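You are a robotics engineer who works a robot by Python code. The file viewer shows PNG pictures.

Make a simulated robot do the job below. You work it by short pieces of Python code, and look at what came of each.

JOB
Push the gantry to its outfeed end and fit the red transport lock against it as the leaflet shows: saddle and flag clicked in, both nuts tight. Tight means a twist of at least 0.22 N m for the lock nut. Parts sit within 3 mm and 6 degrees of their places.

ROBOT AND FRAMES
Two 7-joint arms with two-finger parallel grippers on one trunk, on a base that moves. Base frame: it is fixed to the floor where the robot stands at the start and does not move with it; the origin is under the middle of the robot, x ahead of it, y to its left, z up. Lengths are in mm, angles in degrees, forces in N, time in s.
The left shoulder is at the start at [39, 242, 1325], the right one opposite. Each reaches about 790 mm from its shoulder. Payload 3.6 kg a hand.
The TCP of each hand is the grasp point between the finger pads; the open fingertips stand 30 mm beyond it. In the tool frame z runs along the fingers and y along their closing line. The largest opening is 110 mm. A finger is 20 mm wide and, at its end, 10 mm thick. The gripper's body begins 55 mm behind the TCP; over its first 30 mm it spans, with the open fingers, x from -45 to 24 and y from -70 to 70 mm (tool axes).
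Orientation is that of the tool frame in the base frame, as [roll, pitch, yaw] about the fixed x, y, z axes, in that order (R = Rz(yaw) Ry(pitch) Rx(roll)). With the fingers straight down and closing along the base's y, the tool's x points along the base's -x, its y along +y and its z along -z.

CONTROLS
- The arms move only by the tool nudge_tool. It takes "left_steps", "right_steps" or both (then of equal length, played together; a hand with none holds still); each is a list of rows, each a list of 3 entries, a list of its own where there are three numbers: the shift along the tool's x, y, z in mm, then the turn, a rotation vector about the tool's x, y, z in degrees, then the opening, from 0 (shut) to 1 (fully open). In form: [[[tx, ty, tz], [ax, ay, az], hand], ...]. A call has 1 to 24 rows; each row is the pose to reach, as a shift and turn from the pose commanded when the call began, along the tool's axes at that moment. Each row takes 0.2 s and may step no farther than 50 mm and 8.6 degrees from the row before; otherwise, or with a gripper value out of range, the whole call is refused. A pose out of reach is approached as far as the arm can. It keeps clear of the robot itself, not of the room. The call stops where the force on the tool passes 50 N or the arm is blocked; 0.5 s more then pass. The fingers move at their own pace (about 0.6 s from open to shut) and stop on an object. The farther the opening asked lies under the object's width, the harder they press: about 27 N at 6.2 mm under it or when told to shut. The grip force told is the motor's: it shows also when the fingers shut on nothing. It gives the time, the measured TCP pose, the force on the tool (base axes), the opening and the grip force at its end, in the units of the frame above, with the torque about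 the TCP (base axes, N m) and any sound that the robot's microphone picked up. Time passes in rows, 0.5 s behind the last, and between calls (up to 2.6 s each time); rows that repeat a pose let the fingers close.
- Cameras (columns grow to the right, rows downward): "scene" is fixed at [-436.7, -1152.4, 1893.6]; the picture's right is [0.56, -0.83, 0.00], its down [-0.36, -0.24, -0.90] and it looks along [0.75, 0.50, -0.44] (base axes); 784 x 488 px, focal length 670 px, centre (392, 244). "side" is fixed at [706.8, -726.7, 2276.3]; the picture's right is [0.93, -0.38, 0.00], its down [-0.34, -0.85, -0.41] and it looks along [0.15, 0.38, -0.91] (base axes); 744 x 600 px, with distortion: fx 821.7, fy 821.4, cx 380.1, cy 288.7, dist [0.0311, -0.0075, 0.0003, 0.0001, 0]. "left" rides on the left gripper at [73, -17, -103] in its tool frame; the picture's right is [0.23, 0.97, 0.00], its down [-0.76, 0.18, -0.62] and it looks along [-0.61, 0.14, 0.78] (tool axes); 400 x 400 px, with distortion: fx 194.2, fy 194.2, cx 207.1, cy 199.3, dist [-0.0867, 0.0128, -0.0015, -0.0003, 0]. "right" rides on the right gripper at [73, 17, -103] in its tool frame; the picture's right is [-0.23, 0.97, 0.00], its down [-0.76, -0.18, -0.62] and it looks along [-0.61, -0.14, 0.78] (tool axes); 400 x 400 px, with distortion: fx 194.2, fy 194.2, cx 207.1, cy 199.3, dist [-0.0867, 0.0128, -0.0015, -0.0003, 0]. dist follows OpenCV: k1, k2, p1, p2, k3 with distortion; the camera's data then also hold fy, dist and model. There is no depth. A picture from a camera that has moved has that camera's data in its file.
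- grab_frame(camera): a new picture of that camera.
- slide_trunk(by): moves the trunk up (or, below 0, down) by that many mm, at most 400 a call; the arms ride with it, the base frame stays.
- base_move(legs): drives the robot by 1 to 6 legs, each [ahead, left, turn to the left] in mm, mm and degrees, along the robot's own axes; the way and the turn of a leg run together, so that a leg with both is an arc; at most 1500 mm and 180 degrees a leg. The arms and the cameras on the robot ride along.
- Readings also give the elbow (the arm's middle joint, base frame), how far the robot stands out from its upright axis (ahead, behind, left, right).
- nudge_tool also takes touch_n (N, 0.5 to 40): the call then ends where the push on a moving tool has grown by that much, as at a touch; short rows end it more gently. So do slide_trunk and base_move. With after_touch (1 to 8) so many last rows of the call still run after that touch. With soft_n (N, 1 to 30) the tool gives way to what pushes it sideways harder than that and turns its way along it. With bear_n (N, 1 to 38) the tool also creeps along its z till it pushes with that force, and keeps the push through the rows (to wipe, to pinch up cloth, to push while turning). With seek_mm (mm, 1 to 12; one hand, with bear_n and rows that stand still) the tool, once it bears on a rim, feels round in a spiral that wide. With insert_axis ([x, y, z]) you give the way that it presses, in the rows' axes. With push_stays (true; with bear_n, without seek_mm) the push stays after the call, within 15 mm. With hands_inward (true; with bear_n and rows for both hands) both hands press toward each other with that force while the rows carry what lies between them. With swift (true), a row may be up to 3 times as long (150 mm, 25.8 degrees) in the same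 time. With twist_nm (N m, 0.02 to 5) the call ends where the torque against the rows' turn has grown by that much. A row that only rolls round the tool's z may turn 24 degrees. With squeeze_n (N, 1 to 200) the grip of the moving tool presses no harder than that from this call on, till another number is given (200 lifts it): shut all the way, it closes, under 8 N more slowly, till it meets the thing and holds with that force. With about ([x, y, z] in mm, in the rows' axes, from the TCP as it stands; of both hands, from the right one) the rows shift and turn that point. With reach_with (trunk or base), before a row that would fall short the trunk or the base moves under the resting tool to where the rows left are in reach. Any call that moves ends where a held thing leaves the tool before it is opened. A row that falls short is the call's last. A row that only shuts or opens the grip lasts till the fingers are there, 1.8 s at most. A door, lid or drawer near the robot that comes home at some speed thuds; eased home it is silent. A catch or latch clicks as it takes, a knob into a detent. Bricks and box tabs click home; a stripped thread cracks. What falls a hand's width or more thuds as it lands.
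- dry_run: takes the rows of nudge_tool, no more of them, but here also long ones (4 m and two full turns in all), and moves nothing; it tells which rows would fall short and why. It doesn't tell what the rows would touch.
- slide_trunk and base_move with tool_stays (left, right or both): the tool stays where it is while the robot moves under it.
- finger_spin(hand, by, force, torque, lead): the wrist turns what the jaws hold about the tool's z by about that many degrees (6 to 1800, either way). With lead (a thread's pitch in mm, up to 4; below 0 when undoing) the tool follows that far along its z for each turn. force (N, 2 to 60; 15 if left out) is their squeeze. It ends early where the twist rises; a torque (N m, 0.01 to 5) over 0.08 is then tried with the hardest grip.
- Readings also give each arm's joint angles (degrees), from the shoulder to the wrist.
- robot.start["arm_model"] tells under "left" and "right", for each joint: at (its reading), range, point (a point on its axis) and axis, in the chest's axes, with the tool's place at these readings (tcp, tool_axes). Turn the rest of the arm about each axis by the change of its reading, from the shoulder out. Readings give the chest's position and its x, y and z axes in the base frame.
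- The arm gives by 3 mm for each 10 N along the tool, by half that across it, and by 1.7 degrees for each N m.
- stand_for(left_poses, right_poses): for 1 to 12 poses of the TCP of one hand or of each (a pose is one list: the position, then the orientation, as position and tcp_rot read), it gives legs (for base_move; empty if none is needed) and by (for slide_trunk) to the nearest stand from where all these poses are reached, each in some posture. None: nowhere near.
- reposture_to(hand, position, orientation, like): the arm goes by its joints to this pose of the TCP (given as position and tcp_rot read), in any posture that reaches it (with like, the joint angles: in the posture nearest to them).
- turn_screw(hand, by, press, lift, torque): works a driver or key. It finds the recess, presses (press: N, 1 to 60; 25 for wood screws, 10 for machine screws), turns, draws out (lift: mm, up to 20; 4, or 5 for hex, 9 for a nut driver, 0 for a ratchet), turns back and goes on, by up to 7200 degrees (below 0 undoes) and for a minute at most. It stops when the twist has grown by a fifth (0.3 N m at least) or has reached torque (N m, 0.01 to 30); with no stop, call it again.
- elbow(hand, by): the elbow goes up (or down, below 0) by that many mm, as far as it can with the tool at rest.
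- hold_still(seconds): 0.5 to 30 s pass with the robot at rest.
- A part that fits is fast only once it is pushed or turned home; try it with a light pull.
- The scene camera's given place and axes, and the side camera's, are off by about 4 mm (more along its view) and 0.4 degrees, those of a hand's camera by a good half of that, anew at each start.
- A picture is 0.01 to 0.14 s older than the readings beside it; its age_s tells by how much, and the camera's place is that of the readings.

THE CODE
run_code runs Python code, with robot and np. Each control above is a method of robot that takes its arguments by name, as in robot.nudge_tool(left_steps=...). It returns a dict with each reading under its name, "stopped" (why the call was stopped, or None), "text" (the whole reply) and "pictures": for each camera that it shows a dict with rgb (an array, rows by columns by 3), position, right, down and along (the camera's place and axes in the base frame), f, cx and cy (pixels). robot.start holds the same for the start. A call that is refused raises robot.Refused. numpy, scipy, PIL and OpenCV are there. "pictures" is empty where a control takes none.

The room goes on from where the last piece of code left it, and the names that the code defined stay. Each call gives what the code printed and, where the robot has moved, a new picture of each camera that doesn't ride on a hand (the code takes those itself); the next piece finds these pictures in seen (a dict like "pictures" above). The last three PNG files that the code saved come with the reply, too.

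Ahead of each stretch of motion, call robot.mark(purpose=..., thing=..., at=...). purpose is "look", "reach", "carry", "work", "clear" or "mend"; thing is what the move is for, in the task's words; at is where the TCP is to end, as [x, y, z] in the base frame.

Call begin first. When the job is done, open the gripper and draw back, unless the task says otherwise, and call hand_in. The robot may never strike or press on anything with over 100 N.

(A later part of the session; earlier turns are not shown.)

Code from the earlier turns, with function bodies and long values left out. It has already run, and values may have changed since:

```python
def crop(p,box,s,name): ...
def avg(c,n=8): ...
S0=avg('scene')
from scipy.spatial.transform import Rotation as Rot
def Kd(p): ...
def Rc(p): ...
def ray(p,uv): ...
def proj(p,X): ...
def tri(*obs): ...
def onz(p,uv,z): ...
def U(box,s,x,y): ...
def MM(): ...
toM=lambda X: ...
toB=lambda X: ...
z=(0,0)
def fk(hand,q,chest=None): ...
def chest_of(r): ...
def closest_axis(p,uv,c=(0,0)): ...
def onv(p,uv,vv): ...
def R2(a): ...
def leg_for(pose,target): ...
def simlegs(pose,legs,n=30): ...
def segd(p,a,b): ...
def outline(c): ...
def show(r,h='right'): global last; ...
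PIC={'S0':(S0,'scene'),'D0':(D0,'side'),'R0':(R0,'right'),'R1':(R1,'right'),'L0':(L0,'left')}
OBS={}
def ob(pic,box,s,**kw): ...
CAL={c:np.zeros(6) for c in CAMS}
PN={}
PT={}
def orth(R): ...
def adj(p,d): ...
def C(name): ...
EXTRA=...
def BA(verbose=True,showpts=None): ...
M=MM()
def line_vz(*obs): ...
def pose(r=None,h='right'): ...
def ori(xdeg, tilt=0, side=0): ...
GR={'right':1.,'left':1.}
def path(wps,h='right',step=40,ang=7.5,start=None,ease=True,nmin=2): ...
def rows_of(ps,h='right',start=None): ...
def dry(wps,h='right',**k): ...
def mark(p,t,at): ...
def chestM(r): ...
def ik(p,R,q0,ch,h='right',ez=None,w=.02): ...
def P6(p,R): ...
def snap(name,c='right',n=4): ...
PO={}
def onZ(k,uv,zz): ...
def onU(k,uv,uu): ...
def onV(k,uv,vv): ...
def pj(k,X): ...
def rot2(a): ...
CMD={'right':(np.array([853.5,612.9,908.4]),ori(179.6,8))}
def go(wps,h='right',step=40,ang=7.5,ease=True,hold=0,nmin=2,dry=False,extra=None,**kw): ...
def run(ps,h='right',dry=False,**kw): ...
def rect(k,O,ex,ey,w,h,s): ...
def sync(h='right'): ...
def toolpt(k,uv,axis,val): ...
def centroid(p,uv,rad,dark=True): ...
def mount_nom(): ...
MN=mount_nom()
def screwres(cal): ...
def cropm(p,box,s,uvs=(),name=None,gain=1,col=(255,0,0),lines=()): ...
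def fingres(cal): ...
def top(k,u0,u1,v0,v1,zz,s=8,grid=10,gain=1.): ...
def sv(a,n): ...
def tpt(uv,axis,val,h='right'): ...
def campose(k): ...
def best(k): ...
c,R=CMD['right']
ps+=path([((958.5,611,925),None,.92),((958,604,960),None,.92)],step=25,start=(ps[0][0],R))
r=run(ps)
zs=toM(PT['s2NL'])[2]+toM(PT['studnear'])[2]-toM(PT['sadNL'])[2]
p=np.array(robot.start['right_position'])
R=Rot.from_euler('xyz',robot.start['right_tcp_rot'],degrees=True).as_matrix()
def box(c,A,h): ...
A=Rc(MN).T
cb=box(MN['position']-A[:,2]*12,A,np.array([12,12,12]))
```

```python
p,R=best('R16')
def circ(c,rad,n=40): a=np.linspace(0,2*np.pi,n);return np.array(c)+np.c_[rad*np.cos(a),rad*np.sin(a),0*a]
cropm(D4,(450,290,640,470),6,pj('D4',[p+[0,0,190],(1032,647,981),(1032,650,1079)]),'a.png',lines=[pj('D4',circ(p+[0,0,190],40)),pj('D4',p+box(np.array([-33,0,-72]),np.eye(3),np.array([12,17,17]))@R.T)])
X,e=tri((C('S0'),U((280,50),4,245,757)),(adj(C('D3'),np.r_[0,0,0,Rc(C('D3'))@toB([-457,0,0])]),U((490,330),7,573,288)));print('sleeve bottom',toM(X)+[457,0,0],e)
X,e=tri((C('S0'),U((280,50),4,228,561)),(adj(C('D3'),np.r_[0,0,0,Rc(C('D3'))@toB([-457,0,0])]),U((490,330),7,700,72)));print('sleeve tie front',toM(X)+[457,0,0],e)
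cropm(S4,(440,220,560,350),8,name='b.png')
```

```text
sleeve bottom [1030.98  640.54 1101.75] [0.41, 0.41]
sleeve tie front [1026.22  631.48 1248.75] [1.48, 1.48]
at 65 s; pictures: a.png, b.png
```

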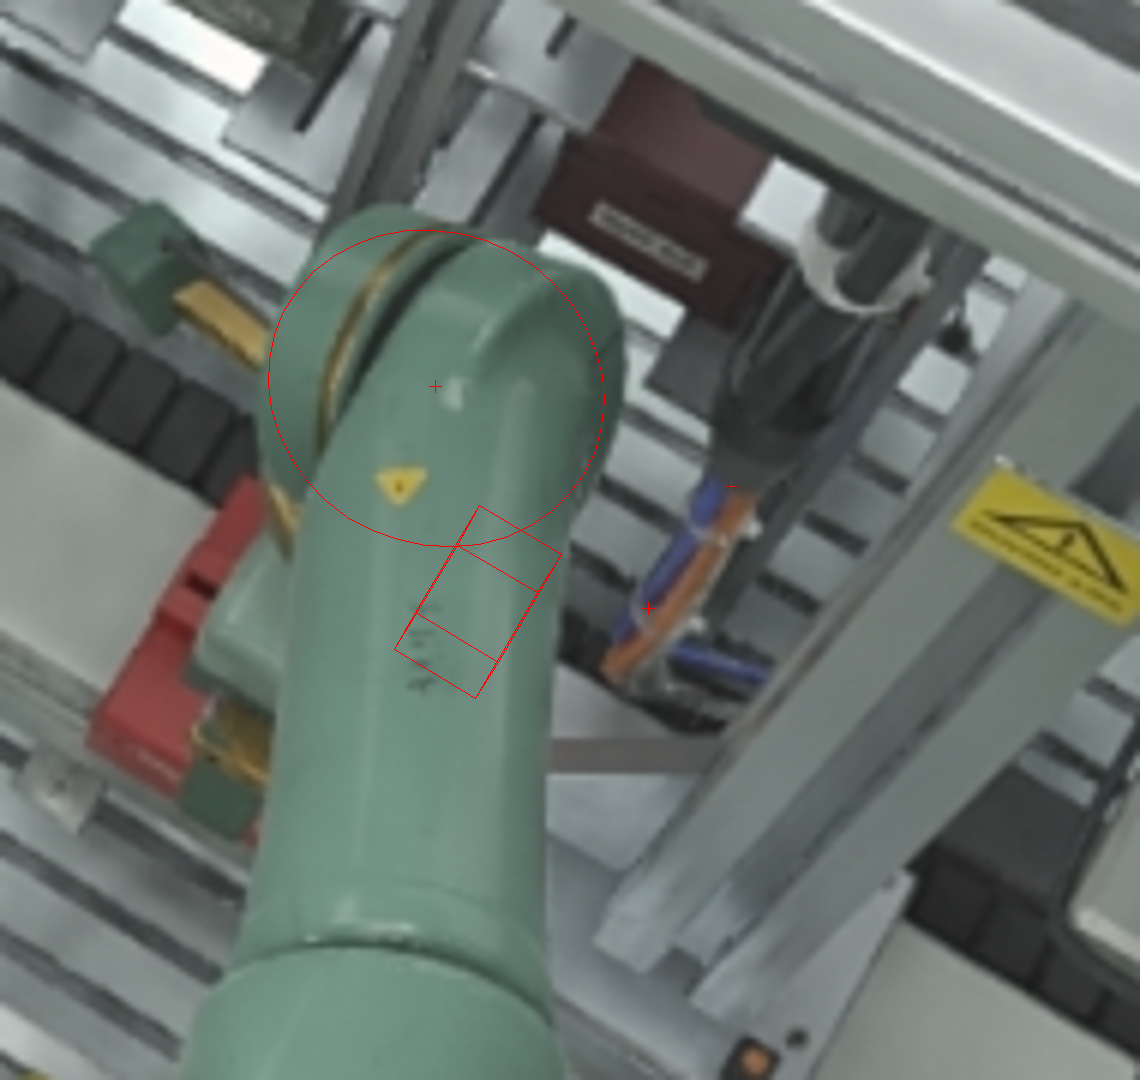

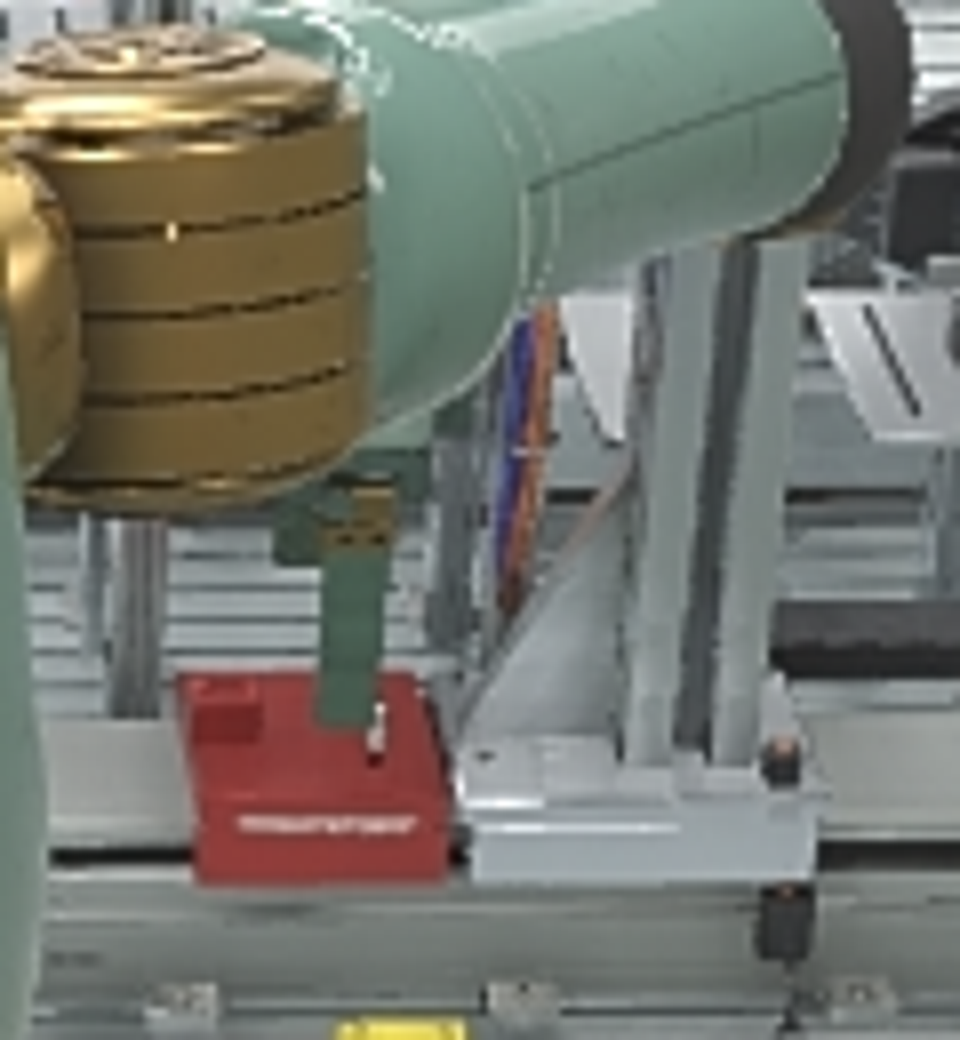

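```python
mark('reach','bridge plate',(833.6,422.5,744))
CMD['right']=(best('R16')[0],CMD['right'][1])
W=[((900,490,950),ori(145),.6),((845,400,900),ori(103,2),.3),((837,388,830),ori(95.5,2.5),.27)]
go(W,dry=True);r=go(W)
snap('R17');print(campose('R17')[0]);crop(R17,(0,0,400,260),3.5,'a.png')
sv(np.hstack([top('R17',790,880,355,450,zz,8,gain=1.1) for zz in(712.1,722.4)]),'b.png')
```

```text
14 rows: every row is in reach
t 69.2 stop: None | M [837.9  387.85 830.6 ] x [-0.1   0.99 -0.04] z [ 0.   -0.04 -1.  ] F [-0.54 -0.6  -0.3 ] T [ 0.04 -0.    0.01] w 31.9 0.1
   q [50.2, 57.4, -96.2, 103.2, -143.0, 67.9, 44.5] elb [1046.  296. 1196.] base [602.61  24.53] 46.3 chest z 1327.5
   extra {"right joints allow a turn about the tool's z of": [150.0, -240.0]}
   meas-cmd [ 0.9  -0.15  0.6 ] [ 0.  -0.   0.3]
[836.5  387.51 831.13]
at 69 s; pictures: scene, side, a.png, b.png
```

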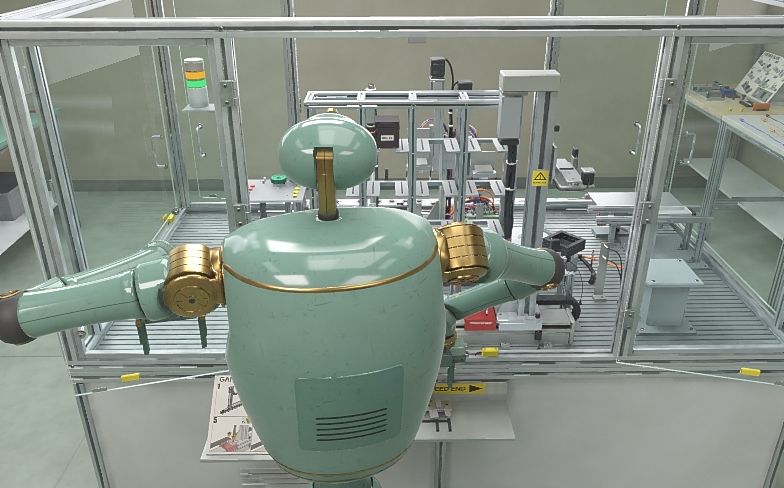

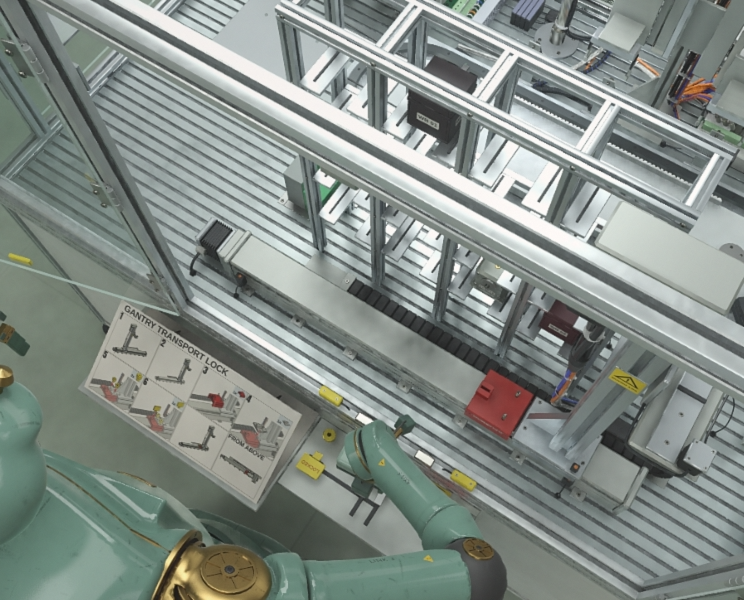

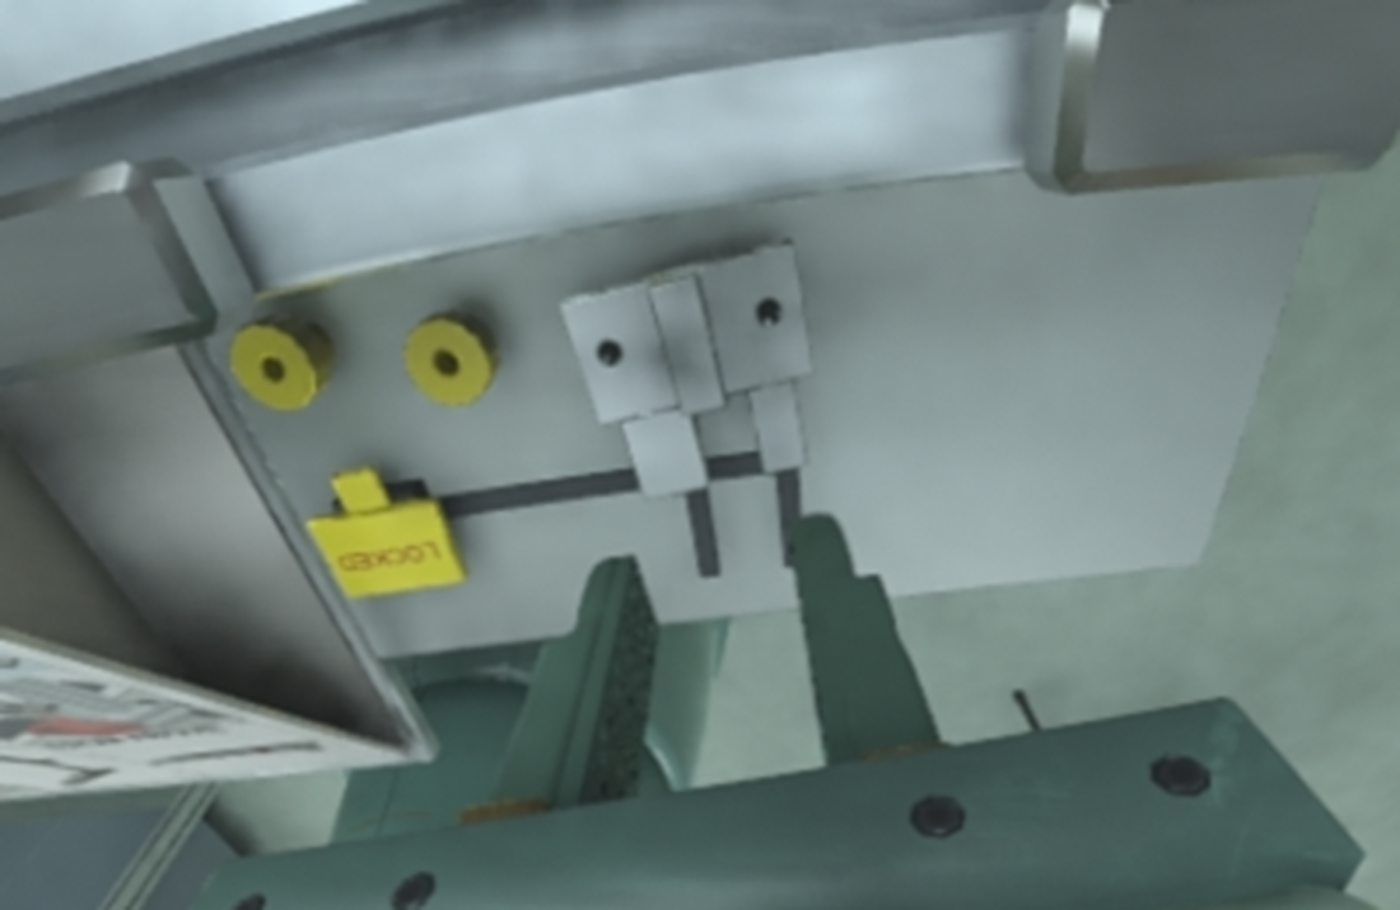

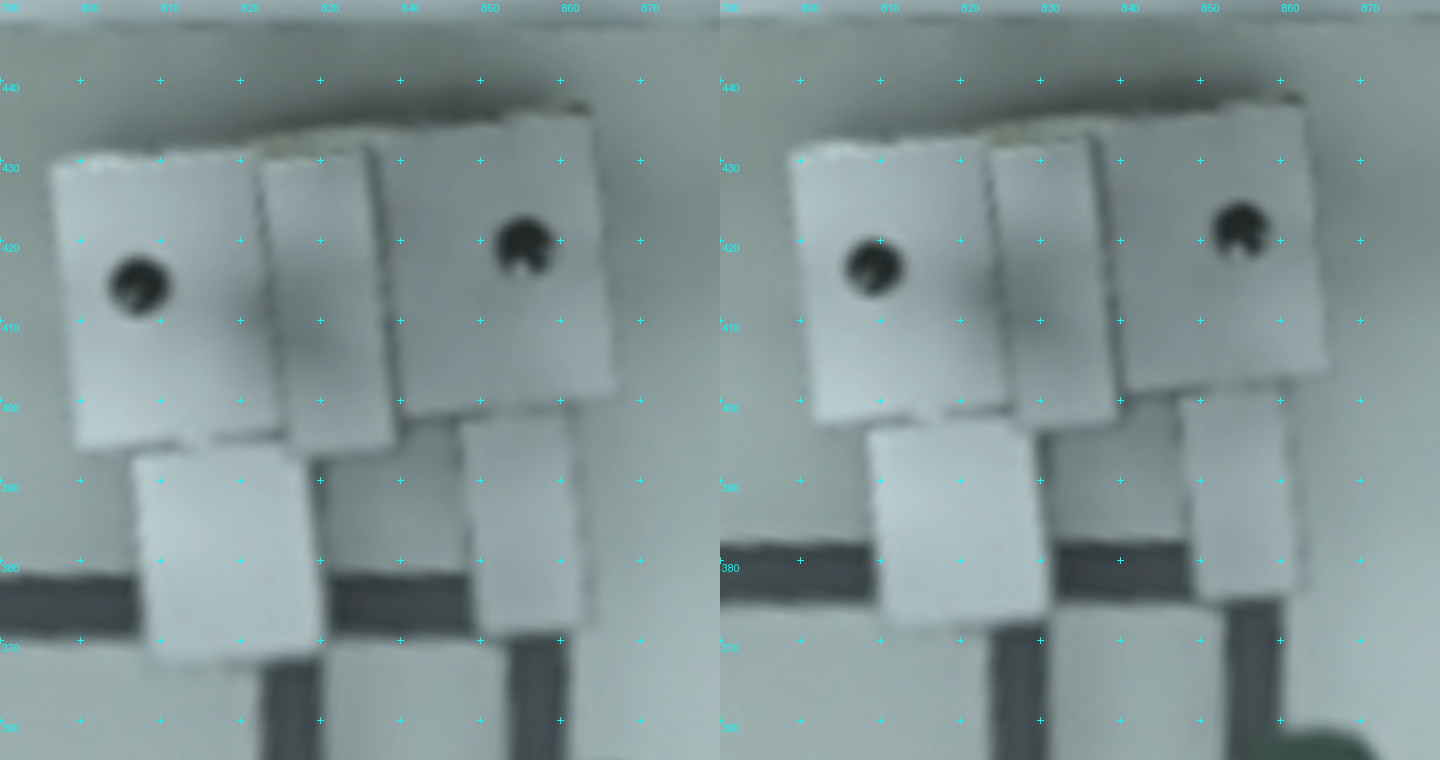

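```python
RAW={}
def usebest(k):
    if k in RAW or PO.get(k) is None or PIC[k][1]!='right': return
    p,R=best(k);RAW[k]=PIC[k][0];q=dict(RAW[k]);q['position']=toB(p+R@MN['position']);q['right'],q['down'],q['along']=Rc(MN)@(M@R).T;PIC[k]=(q,'right');PO[k]=(p,R)
for k in list(PO): usebest(k)
_snap=snap
def snap(name,c='right',n=4):
    RAW.pop(name,None);p=_snap(name,c,n);usebest(name);return p
def cob(k,rad,dark=True,s=3.5,**kw):
    for n,xy in kw.items(): OBS[(k,n)]=(tuple(centroid(PIC[k][0],U(z,s,*xy),rad,dark)),.35)
cob('R17',5,nut1=(273,369),nut2=(446,363))
ob('R17',(0,0),3.5,holeL=(609.5,352),holeR=(769,311.5),bRF=(793,243,.6),bRN=(811,373,.6),bLF=(560,302,.6),bLN=(600,423,.6),ribFL=(650,288,.6),ribFR=(694,277,.6),ribNL=(684,413,.7),ribNR=(724,405,.6),pLa=(644,497,.6),pLb=(707,488,.6),pRa=(764,472,.6),pRb=(803,467,.6),flagNL=(351,598,.6),flagNR=(467,581,.6),trayNR=(1199,563,.7))
BA(showpts=['s2','st','sl','cs','b','p','rib','hole','nut','tray','flag'])
print({k:v.round(2) for k,v in PN.items()})
print('frame slot front edge',line_vz(('R17',U(z,3.5,640,83)),('R9',U(z,3.5,1352,50)),('R2',U(z,3.5,782,330)),('R16',U(z,3.5,140,170))))
print('frame front',line_vz(('R17',U(z,3.5,640,221)),('R9',U(z,3.5,1253,50))))
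zt=839.5
cropm(R16,(0,0,140,200),5,name='a.png',lines=[pj('R16',[(uu,vv,zt) for uu in range(840,1100,10)]) for vv in(457,502)])
cropm(R2,(170,0,310,200),5,name='b.png',lines=[pj('R2',[(uu,vv,zt) for uu in range(380,800,10)]) for vv in(457,502)])
```

```text
S0 rms 0.35 []
D0 rms 0.28 []
R0 rms 0.47 []
R1 rms 0.31 []
L0 rms 0.26 []
R2 rms 0.45 []
R3 rms 0.22 []
R4 rms 0.09 []
R5 rms 0.17 []
R7 rms 0.14 []
R8 rms 0.23 []
S2 rms 0.23 []
R9 rms 0.25 []
D3 rms 0.13 []
R10 rms 0.2 []
R11 rms 0.2 []
R15 rms 0.17 []
R16 rms 0.24 []
R17 rms 0.29 [('pRb', [1.2, -0.7])]
scene [ 0.12  0.34  0.24 -0.62  0.17  4.3 ] +- [0.1  0.1  0.08 3.14 3.24 2.66]
side [ 0.14 -0.02 -0.06  1.29  1.16  8.49] +- [0.11 0.1  0.08 2.75 2.76 1.87]
right [ 0.16 -0.21  0.02  0.73  1.96  3.02] +- [0.08 0.07 0.05 0.27 0.29 0.44]
left [-0.03  0.11  0.04 -0.55  0.06 -0.74] +- [0.22 0.22 0.22 1.91 1.82 2.31]
bLF [798.49 431.32 713.03] +- [0.6 0.6 0.9]
bLN [801.44 395.77 713.03] +- [0.7 0.6 0.9]
bRF [865.15 437.41 713.04] +- [0.4 0.4 0.9]
bRN [868.51 402.34 713.02] +- [0.3 0.3 0.9]
csF [1016.27  647.95  887.25] +- [0.6 0.5 0.8]
csF0 [559.83 646.23 887.25] +- [0.7 0.8 0.8]
csN [1016.51  593.91  887.24] +- [0.5 0.6 0.8]
flagNL [692.35 347.08 714.72] +- [0.8 0.7 1.4]
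flagNR [739.36 347.62 714.93] +- [0.8 0.6 1.4]
holeL [809.36 416.07 713.05] +- [0.4 0.4 0.8]
holeR [856.75 420.77 713.04] +- [0.3 0.3 0.8]
nut1 [712.33 429.56 723.31] +- [0.5 0.5 0.8]
nut2 [763.96 422.47 723.32] +- [0.4 0.4 0.8]
pLa [810.06 368.5  710.95] +- [0.8 0.6 2. ]
pLb [831.52 370.19 714.22] +- [0.8 0.7 2. ]
pRa [851.4  372.67 712.77] +- [0.5 0.3 1.7]
pRb [865.17 374.86 716.31] +- [0.4 0.3 2. ]
pRc [849.1  399.25 715.34] +- [0.4 0.5 3.2]
ribFL [825.66 433.04 724.57] +- [0.6 0.6 1.1]
ribFR [837.76 434.29 724.59] +- [0.6 0.6 1.1]
ribNL [829.12 399.06 724.54] +- [0.7 0.6 1.1]
ribNR [841.12 399.76 724.56] +- [0.6 0.6 1.1]
s2FL [916.29 654.79 885.18] +- [0.9 0.4 2.5]
s2NL [916.48 566.8  885.18] +- [0.8 1.2 2.5]
slot [908.55 395.25 752.35] +- [0.4 0.4 1.2]
slt [926.75 610.48 905.77] +- [0.4 0.8 2.1]
studfar [959.62 419.97 759.07] +- [0.5 0.5 0.9]
studnear [959.83 372.11 759.07] +- [0.4 0.6 0.9]
trayNR [1023.8   307.92  696.53] +- [0.6 0.8 1.3]
{'R0': array([ 0.01,  0.02,  0.  , -0.06,  0.02,  0.02]), 'R1': array([-0.01, -0.03, -0.  ,  0.39,  0.07, -0.31]), 'L0': array([-0.  ,  0.01,  0.  , -0.02,  0.  , -0.02]), 'R2': array([ 0.05, -0.01,  0.  ,  0.02,  0.25,  0.05]), 'R3': array([ 0.  ,  0.03,  0.01, -0.37,  0.06,  0.09]), 'R4': array([-0.  , -0.01, -0.  ,  0.11, -0.1 , -0.02]), 'R5': array([ 0.  , -0.02, -0.01,  0.24,  0.04, -0.07]), 'R7': array([-0.01,  0.05, -0.01, -0.58, -0.15, -0.14]), 'R8': array([ 0.02, -0.03,  0.01,  0.2 ,  0.2 , -0.02]), 'R9': array([-0.02, -0.  , -0.03,  0.22, -0.19, -0.11]), 'R10': array([-0.02,  0.04,  0.01, -0.65, -0.34, -0.29]), 'R11': array([ 0.02, -0.  ,  0.01, -0.19,  0.29,  0.16]), 'R15': array([-0.  , -0.03, -0.01,  0.03, -0.03,  0.58]), 'R16': array([-0.02, -0.02, -0.01,  0.31, -0.13, -0.17]), 'R17': array([-0.05, -0.02, -0.03,  0.49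, -0.66, -0.2 ])}
frame slot front edge (array([468.33, 842.34]), [0.74, 0.29, 0.27, 0.29])
frame front (array([457.06, 839.85]), [0.0, 0.0])
at 69 s; pictures: a.png, b.png
```

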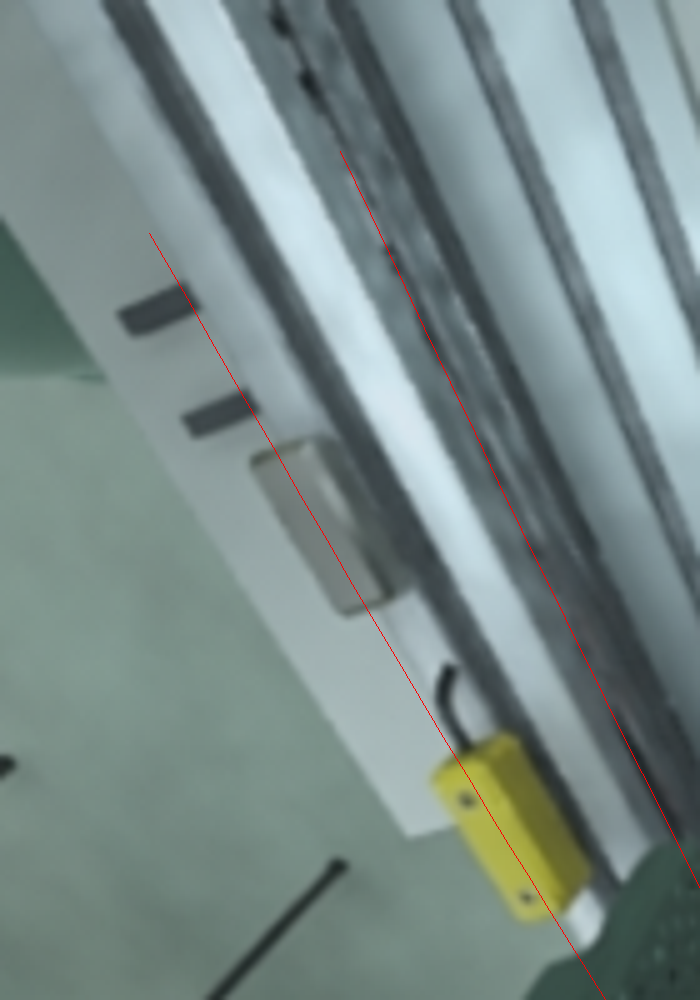

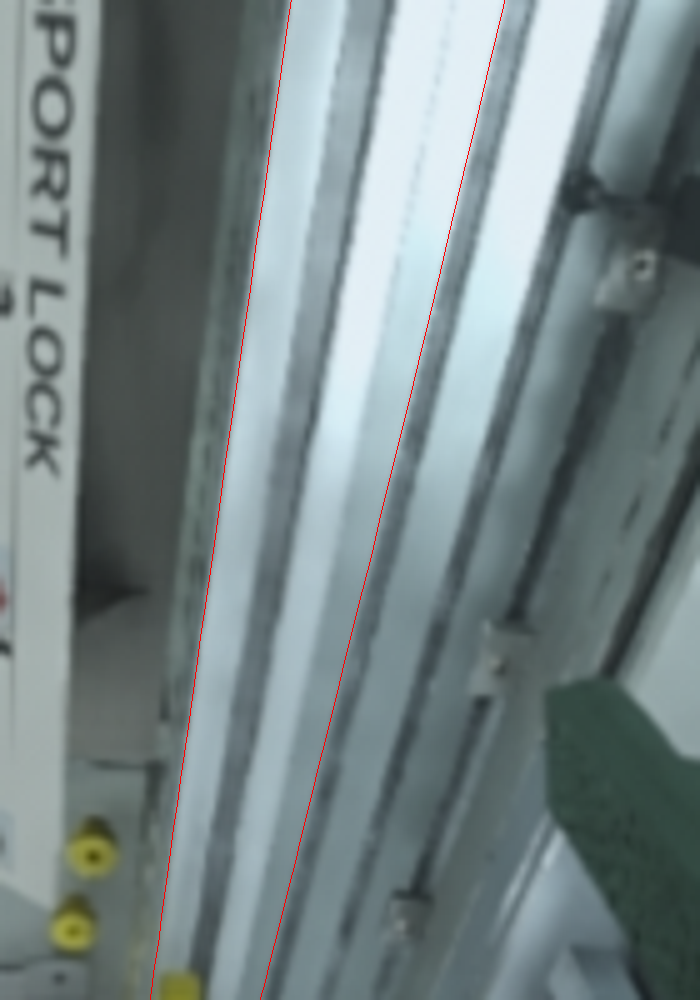

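```python
r=go([((833.3,418,790),ori(95.3,1),.24),((833.1,420.3,762),ori(95.2,.7),.24)],step=22)
r=go([((833.1,420.3,744.3),None,.24)],step=4,touch_n=5)
if not r['stopped']:
    r=go([(None,None,0)],nmin=1,ease=False,hold=1)
snap('R18');print(best('R18')[0]);crop(R18,(0,0,400,260),3.5,'a.png');snap('D5','side');crop(D5,(310,380,470,540),6,'b.png')
```

```text
t 70.6 stop: None | M [831.21 420.56 763.8 ] x [-0.09  1.   -0.01] z [-0.   -0.01 -1.  ] F [0.29 0.41 0.  ] T [0.01 0.   0.  ] w 27.1 0.1
   q [45.1, 47.3, -94.1, 83.5, -139.1, 58.6, 40.6] elb [1005.  304. 1150.] base [602.61  24.53] 46.3 chest z 1327.5
   extra {"right joints allow a turn about the tool's z of": [160.0, -240.0]}
   meas-cmd [-1.89  0.26  1.8 ] [-0.12  0.19  0.1 ]
t 72.2 stop: None | M [832.56 421.09 745.5 ] x [-0.09  1.   -0.01] z [-0.   -0.01 -1.  ] F [0.28 0.05 1.5 ] T [-0.02  0.   -0.01] w 27.1 0.4
   q [43.4, 45.0, -93.7, 78.8, -138.1, 56.1, 39.5] elb [ 997.  303. 1140.] base [602.61  24.53] 46.3 chest z 1327.5
   extra {"right joints allow a turn about the tool's z of": [160.0, -240.0]}
   meas-cmd [-0.54  0.79  1.2 ] [-0.02  0.2  -0.  ]
t 72.9 stop: None | M [832.39 421.2  745.6 ] x [-0.09  1.   -0.01] z [-0.   -0.01 -1.  ] F [ 1.29 -0.78  1.4 ] T [-0.02 -0.03  0.02] w 13.1 27.4
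   q [43.4, 45.0, -93.7, 78.8, -138.1, 56.2, 39.5] elb [ 997.  303. 1140.] base [602.61  24.53] 46.3 chest z 1327.5
   extra {'left_mean force': [0.09, 0.05, 0.14], 'right_mean force': [0.33, 0.05, 1.52], "right joints allow a turn about the tool's z of": [160.0, -240.0]}
   meas-cmd [-0.71  0.9   1.3 ] [-0.12  0.19 -0.  ]
[832.64 421.58 745.82]
at 73 s; pictures: scene, side, a.png, b.png
```

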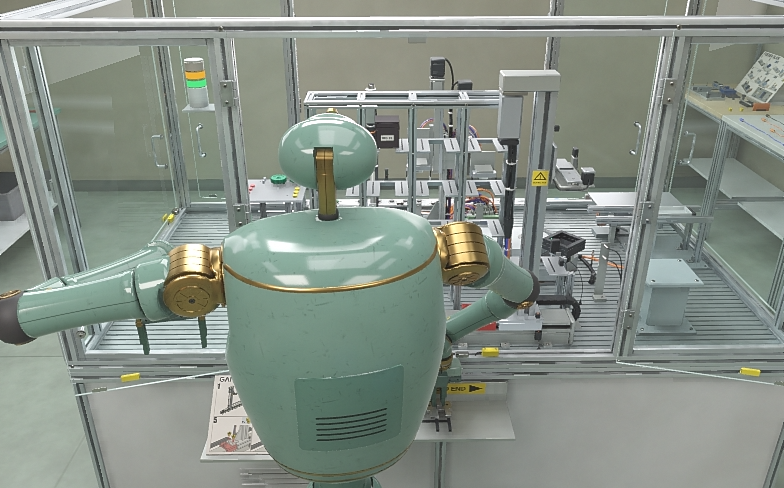

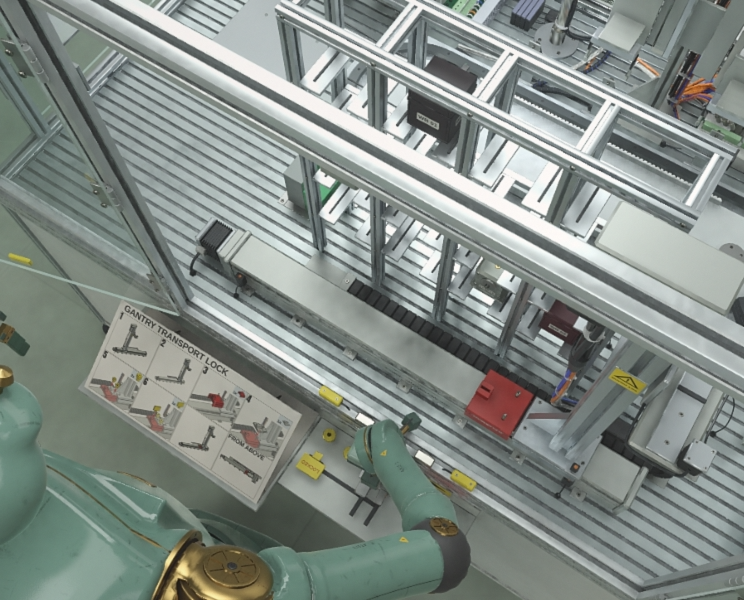

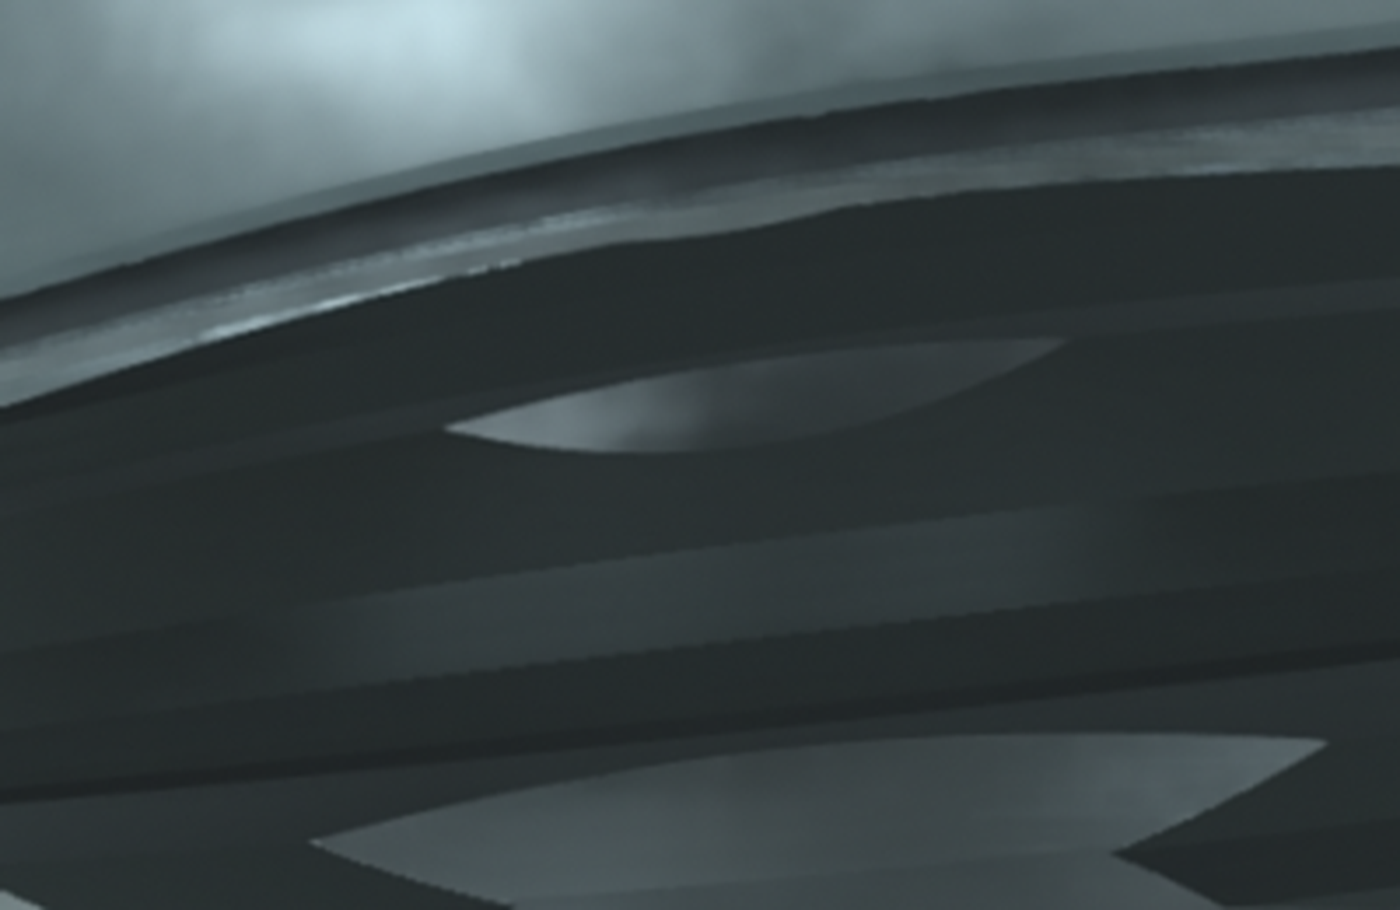

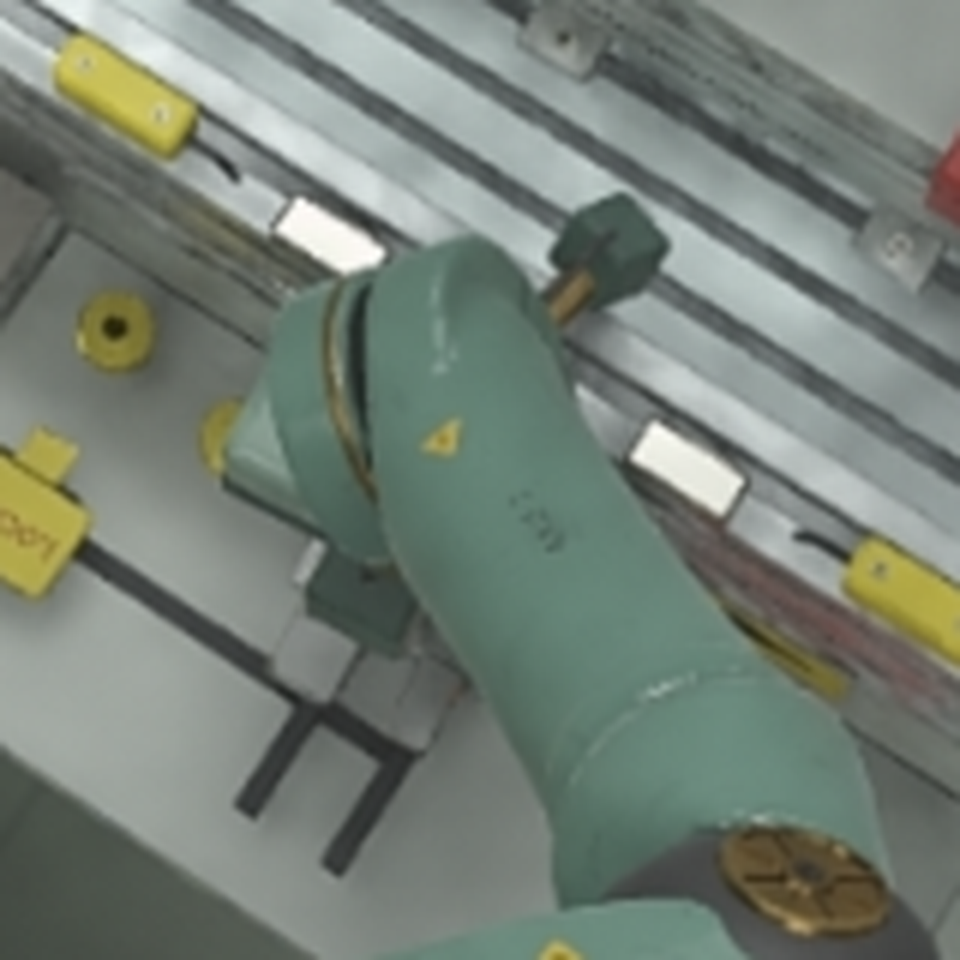

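```python
mark('carry','bridge plate',(976,611,925))
W=[((833.1,419,770),None,0),((838,410,860),ori(100,.7),0),((870,440,940),ori(125,.7),0),((950,570,978),ori(172,.7),0),((972,610,968),ori(180,.7),0)]
r=go(W,step=35)
snap('R19');print(best('R19')[0]);crop(R19,(0,0,400,260),3.5,'a.png');crop(R19,(140,110,290,225),9,'b.png');snap('D5','side');crop(D5,(450,290,640,470),6,'c.png')
```

```text
t 76.5 stop: None | M [971.82 611.45 966.5 ] x [-1.    0.01 -0.01] z [ 0.01 -0.   -1.  ] F [-0.77 -0.93 -0.5 ] T [-0.01  0.03  0.03] w 13.1 27.1
   q [77.4, 54.8, -98.0, 60.9, -110.8, 80.1, -94.3] elb [1027.  349. 1266.] base [602.61  24.53] 46.3 chest z 1327.0
   extra {"right joints allow a turn about the tool's z of": [270.0, -80.0]}
   meas-cmd [-0.18  1.45 -1.5 ] [-0.1  0.4 -0.5]
[972.24 611.18 966.59]
at 77 s; pictures: scene, side, a.png, b.png, c.png
```

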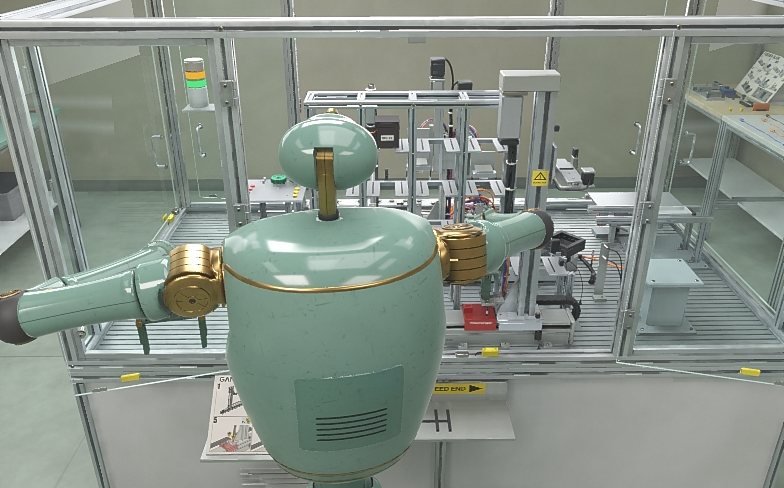

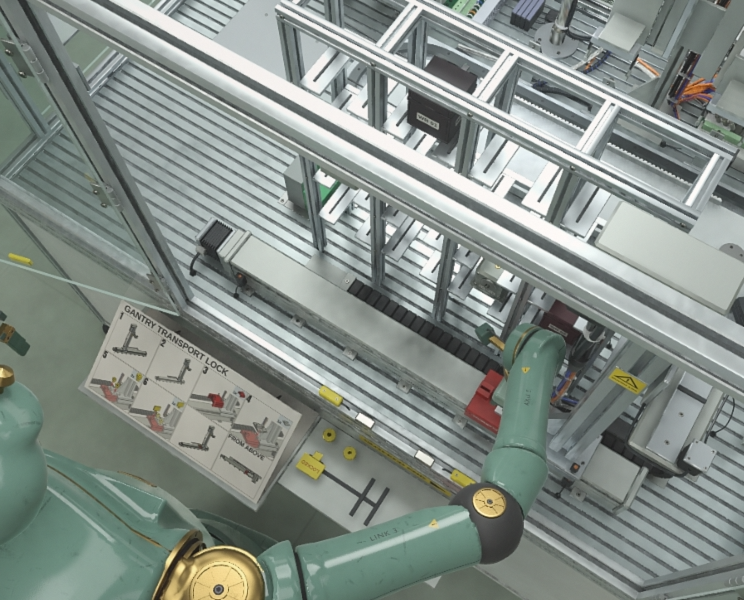

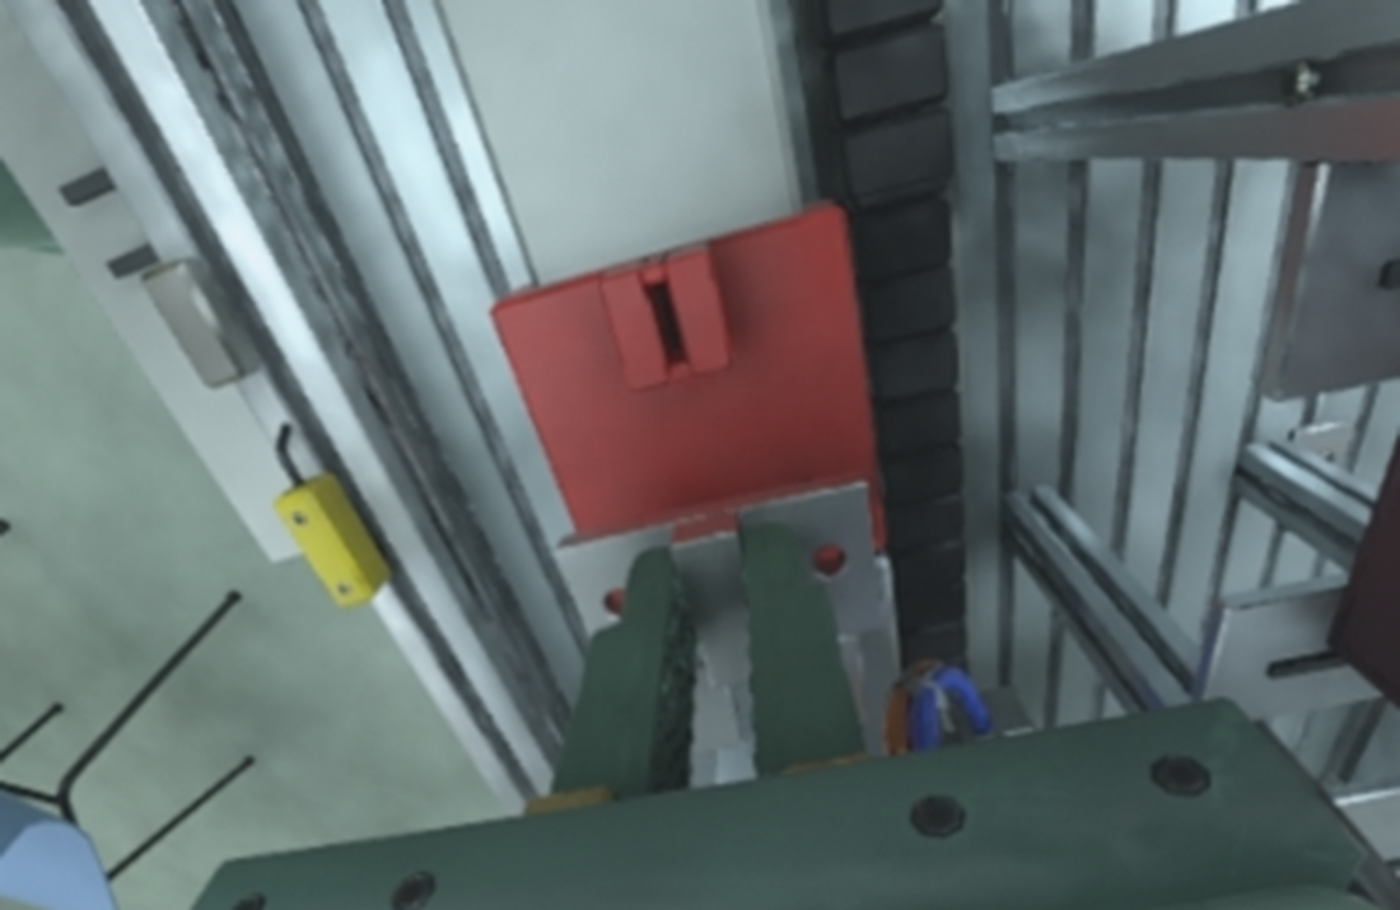

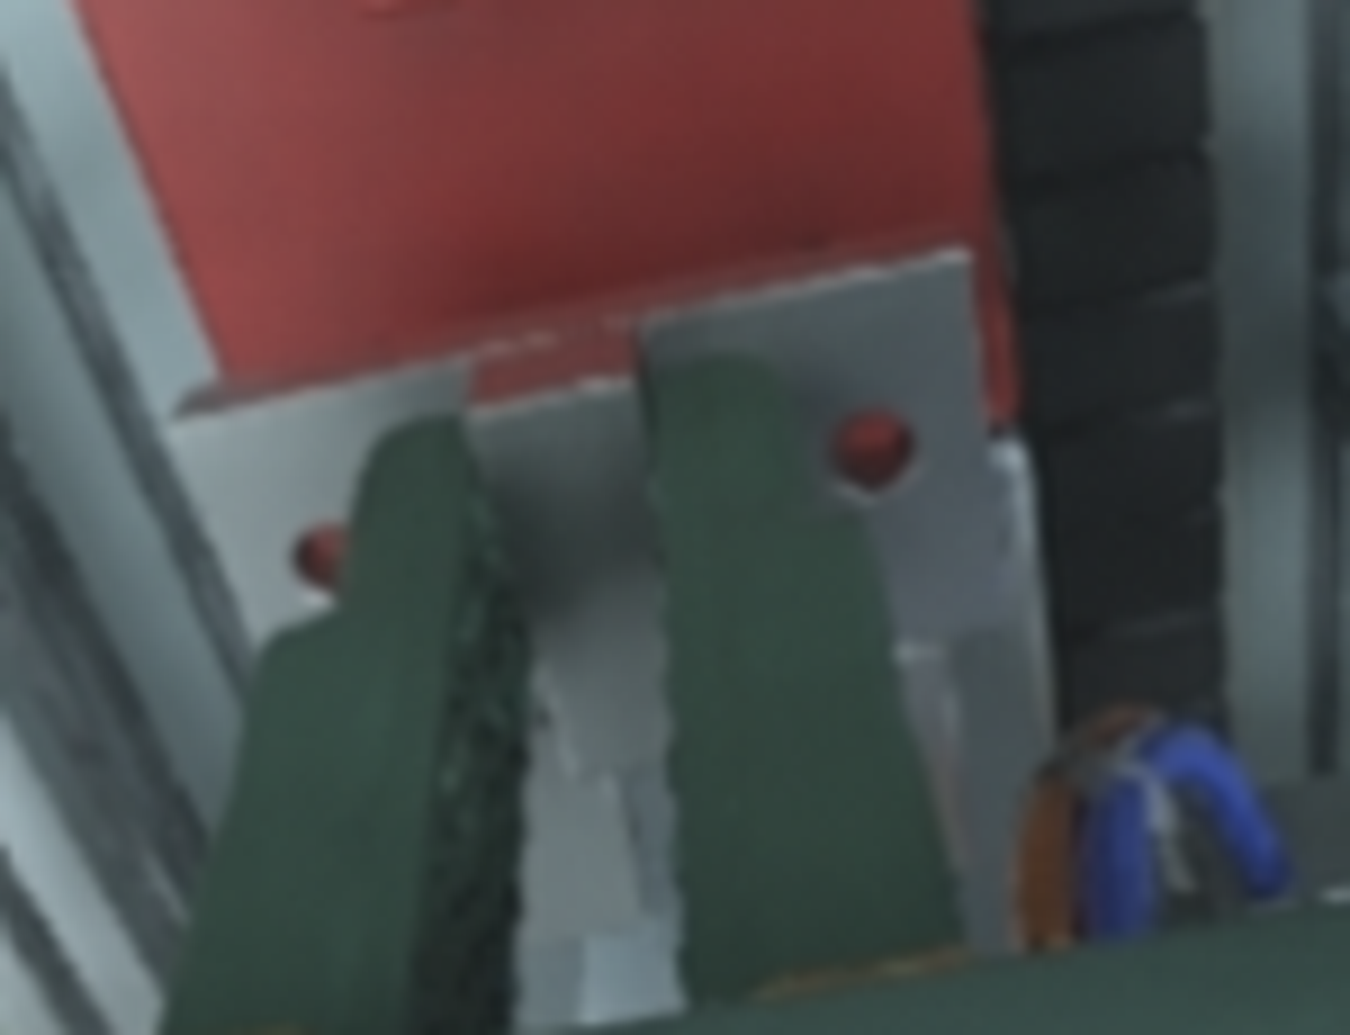

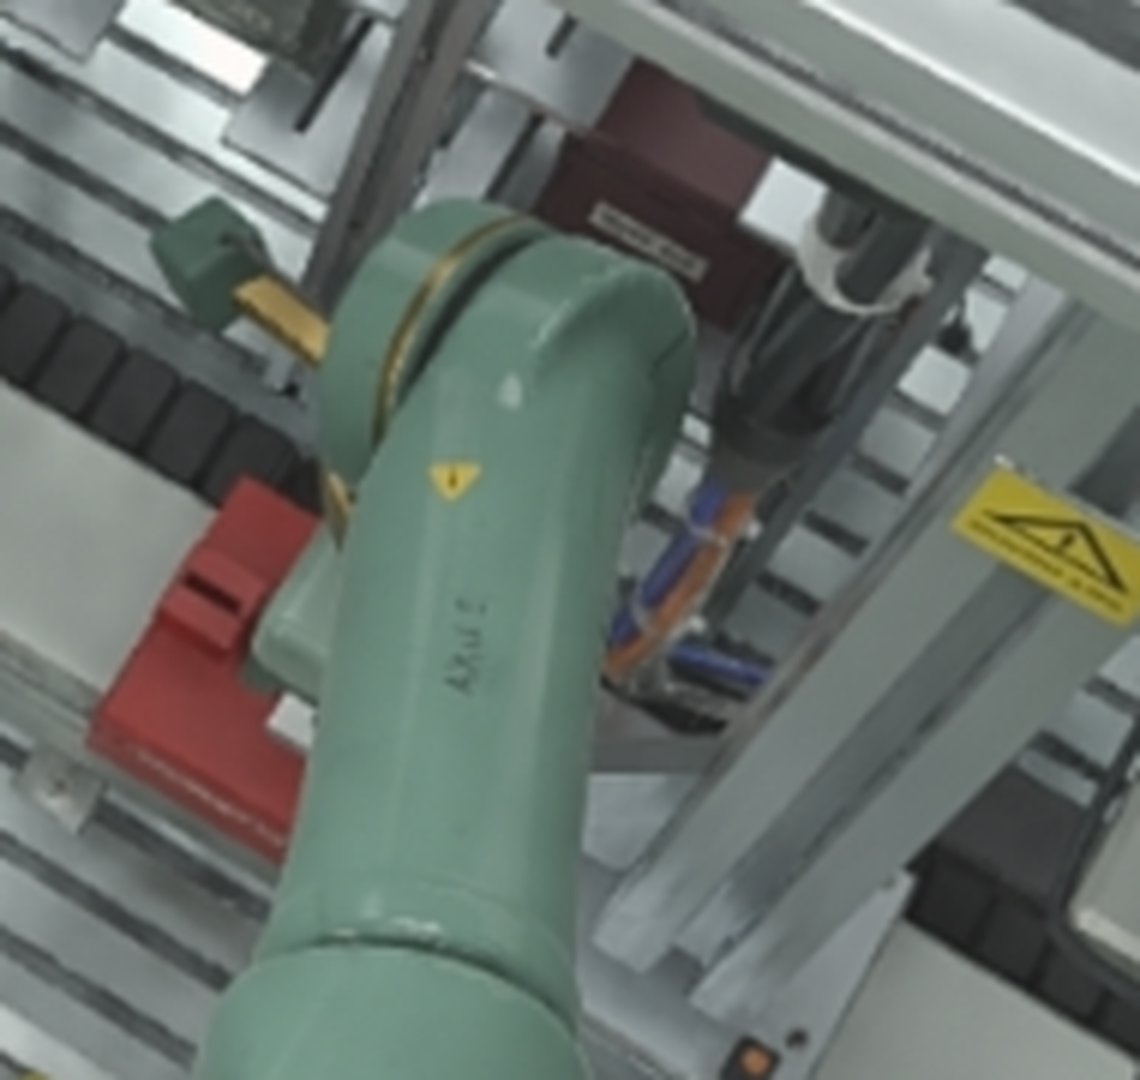

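```python
ob('R19',(0,0),3.5,yelRa=(299,518),yelRb=(343,588),s2NL=(490,313,.6),s2FL=(847,210,.6),slt=(667,323),trayNR=(273,564,.7))
EXTRA.append(lambda P:[(np.linalg.norm(P['s2NL']-P['s2FL'])-np.linalg.norm(P['sadNL']-P['sadFL']))/.6,(P['slt'][2]-P['s2NL'][2]-P['slot'][2]+P['sadNL'][2])/.5])
BA(verbose=False);print(PN['R19'],PN['R16'],CAL['right'])
for n in('s2NL','s2FL','slt','csN','csF'): print(n,toM(PT[n]))
for zs in(911,913,915): print(zs,[onZ('R16',OBS[('R16',n)][0],zs) for n in('stN','stF')])
def tcp_of(k):
    q=adj(PIC[k][0],PN.get(k,np.zeros(6)));R=M.T@orth(Rc(q)).T@Rc(MN);return toM(q['position'])-R@MN['position'],R
p,R=tcp_of('R19');print('tcp',p)
for dz in(31.5,32.8,34): print(dz,[onZ('R19',U((140,110),9,*uv),p[2]-dz) for uv in[(873,453),(329,565),(170,424),(971,252)]])
sv(np.hstack([top('R19',950,1010,570,655,p[2]-32.8,10,gain=1.3),top('R16',950,1010,570,655,913,10,gain=1.3)]),'a.png')
sv(np.hstack([top(k,905,1010,560,660,886.5,7,gain=1.3) for k in('R19','R16')]),'b.png')
```

```text
[ 0.04 -0.01  0.01  0.2   0.56  0.11] [-0.02 -0.02 -0.    0.27 -0.29 -0.19] [ 0.16 -0.22  0.03  0.69  1.95  2.98]
s2NL [916.02 567.77 887.36]
s2FL [915.66 654.06 887.36]
slt [926.16 610.59 907.1 ]
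csN [1016.36  593.91  887.22]
csF [1016.13  647.94  887.22]
911 [array([979.44, 586.  , 911.  ]), array([979.26, 635.39, 911.  ])]
913 [array([978.26, 586.48, 913.  ]), array([978.08, 635.21, 913.  ])]
915 [array([977.08, 586.96, 915.  ]), array([976.9 , 635.04, 915.  ])]
tcp [972.85 611.27 966.91]
31.5 [array([975.45, 634.95, 935.41]), array([975.23, 586.68, 935.41]), array([959.04, 578.15, 935.41]), array([959.71, 645.02, 935.41])]
32.8 [array([976.16, 635.01, 934.11]), array([975.94, 586.27, 934.11]), array([959.59, 577.65, 934.11]), array([960.27, 645.17, 934.11])]
34 [array([976.82, 635.06, 932.91]), array([976.6 , 585.88, 932.91]), array([960.1 , 577.19, 932.91]), array([960.78, 645.32, 932.91])]
at 77 s; pictures: a.png, b.png
```

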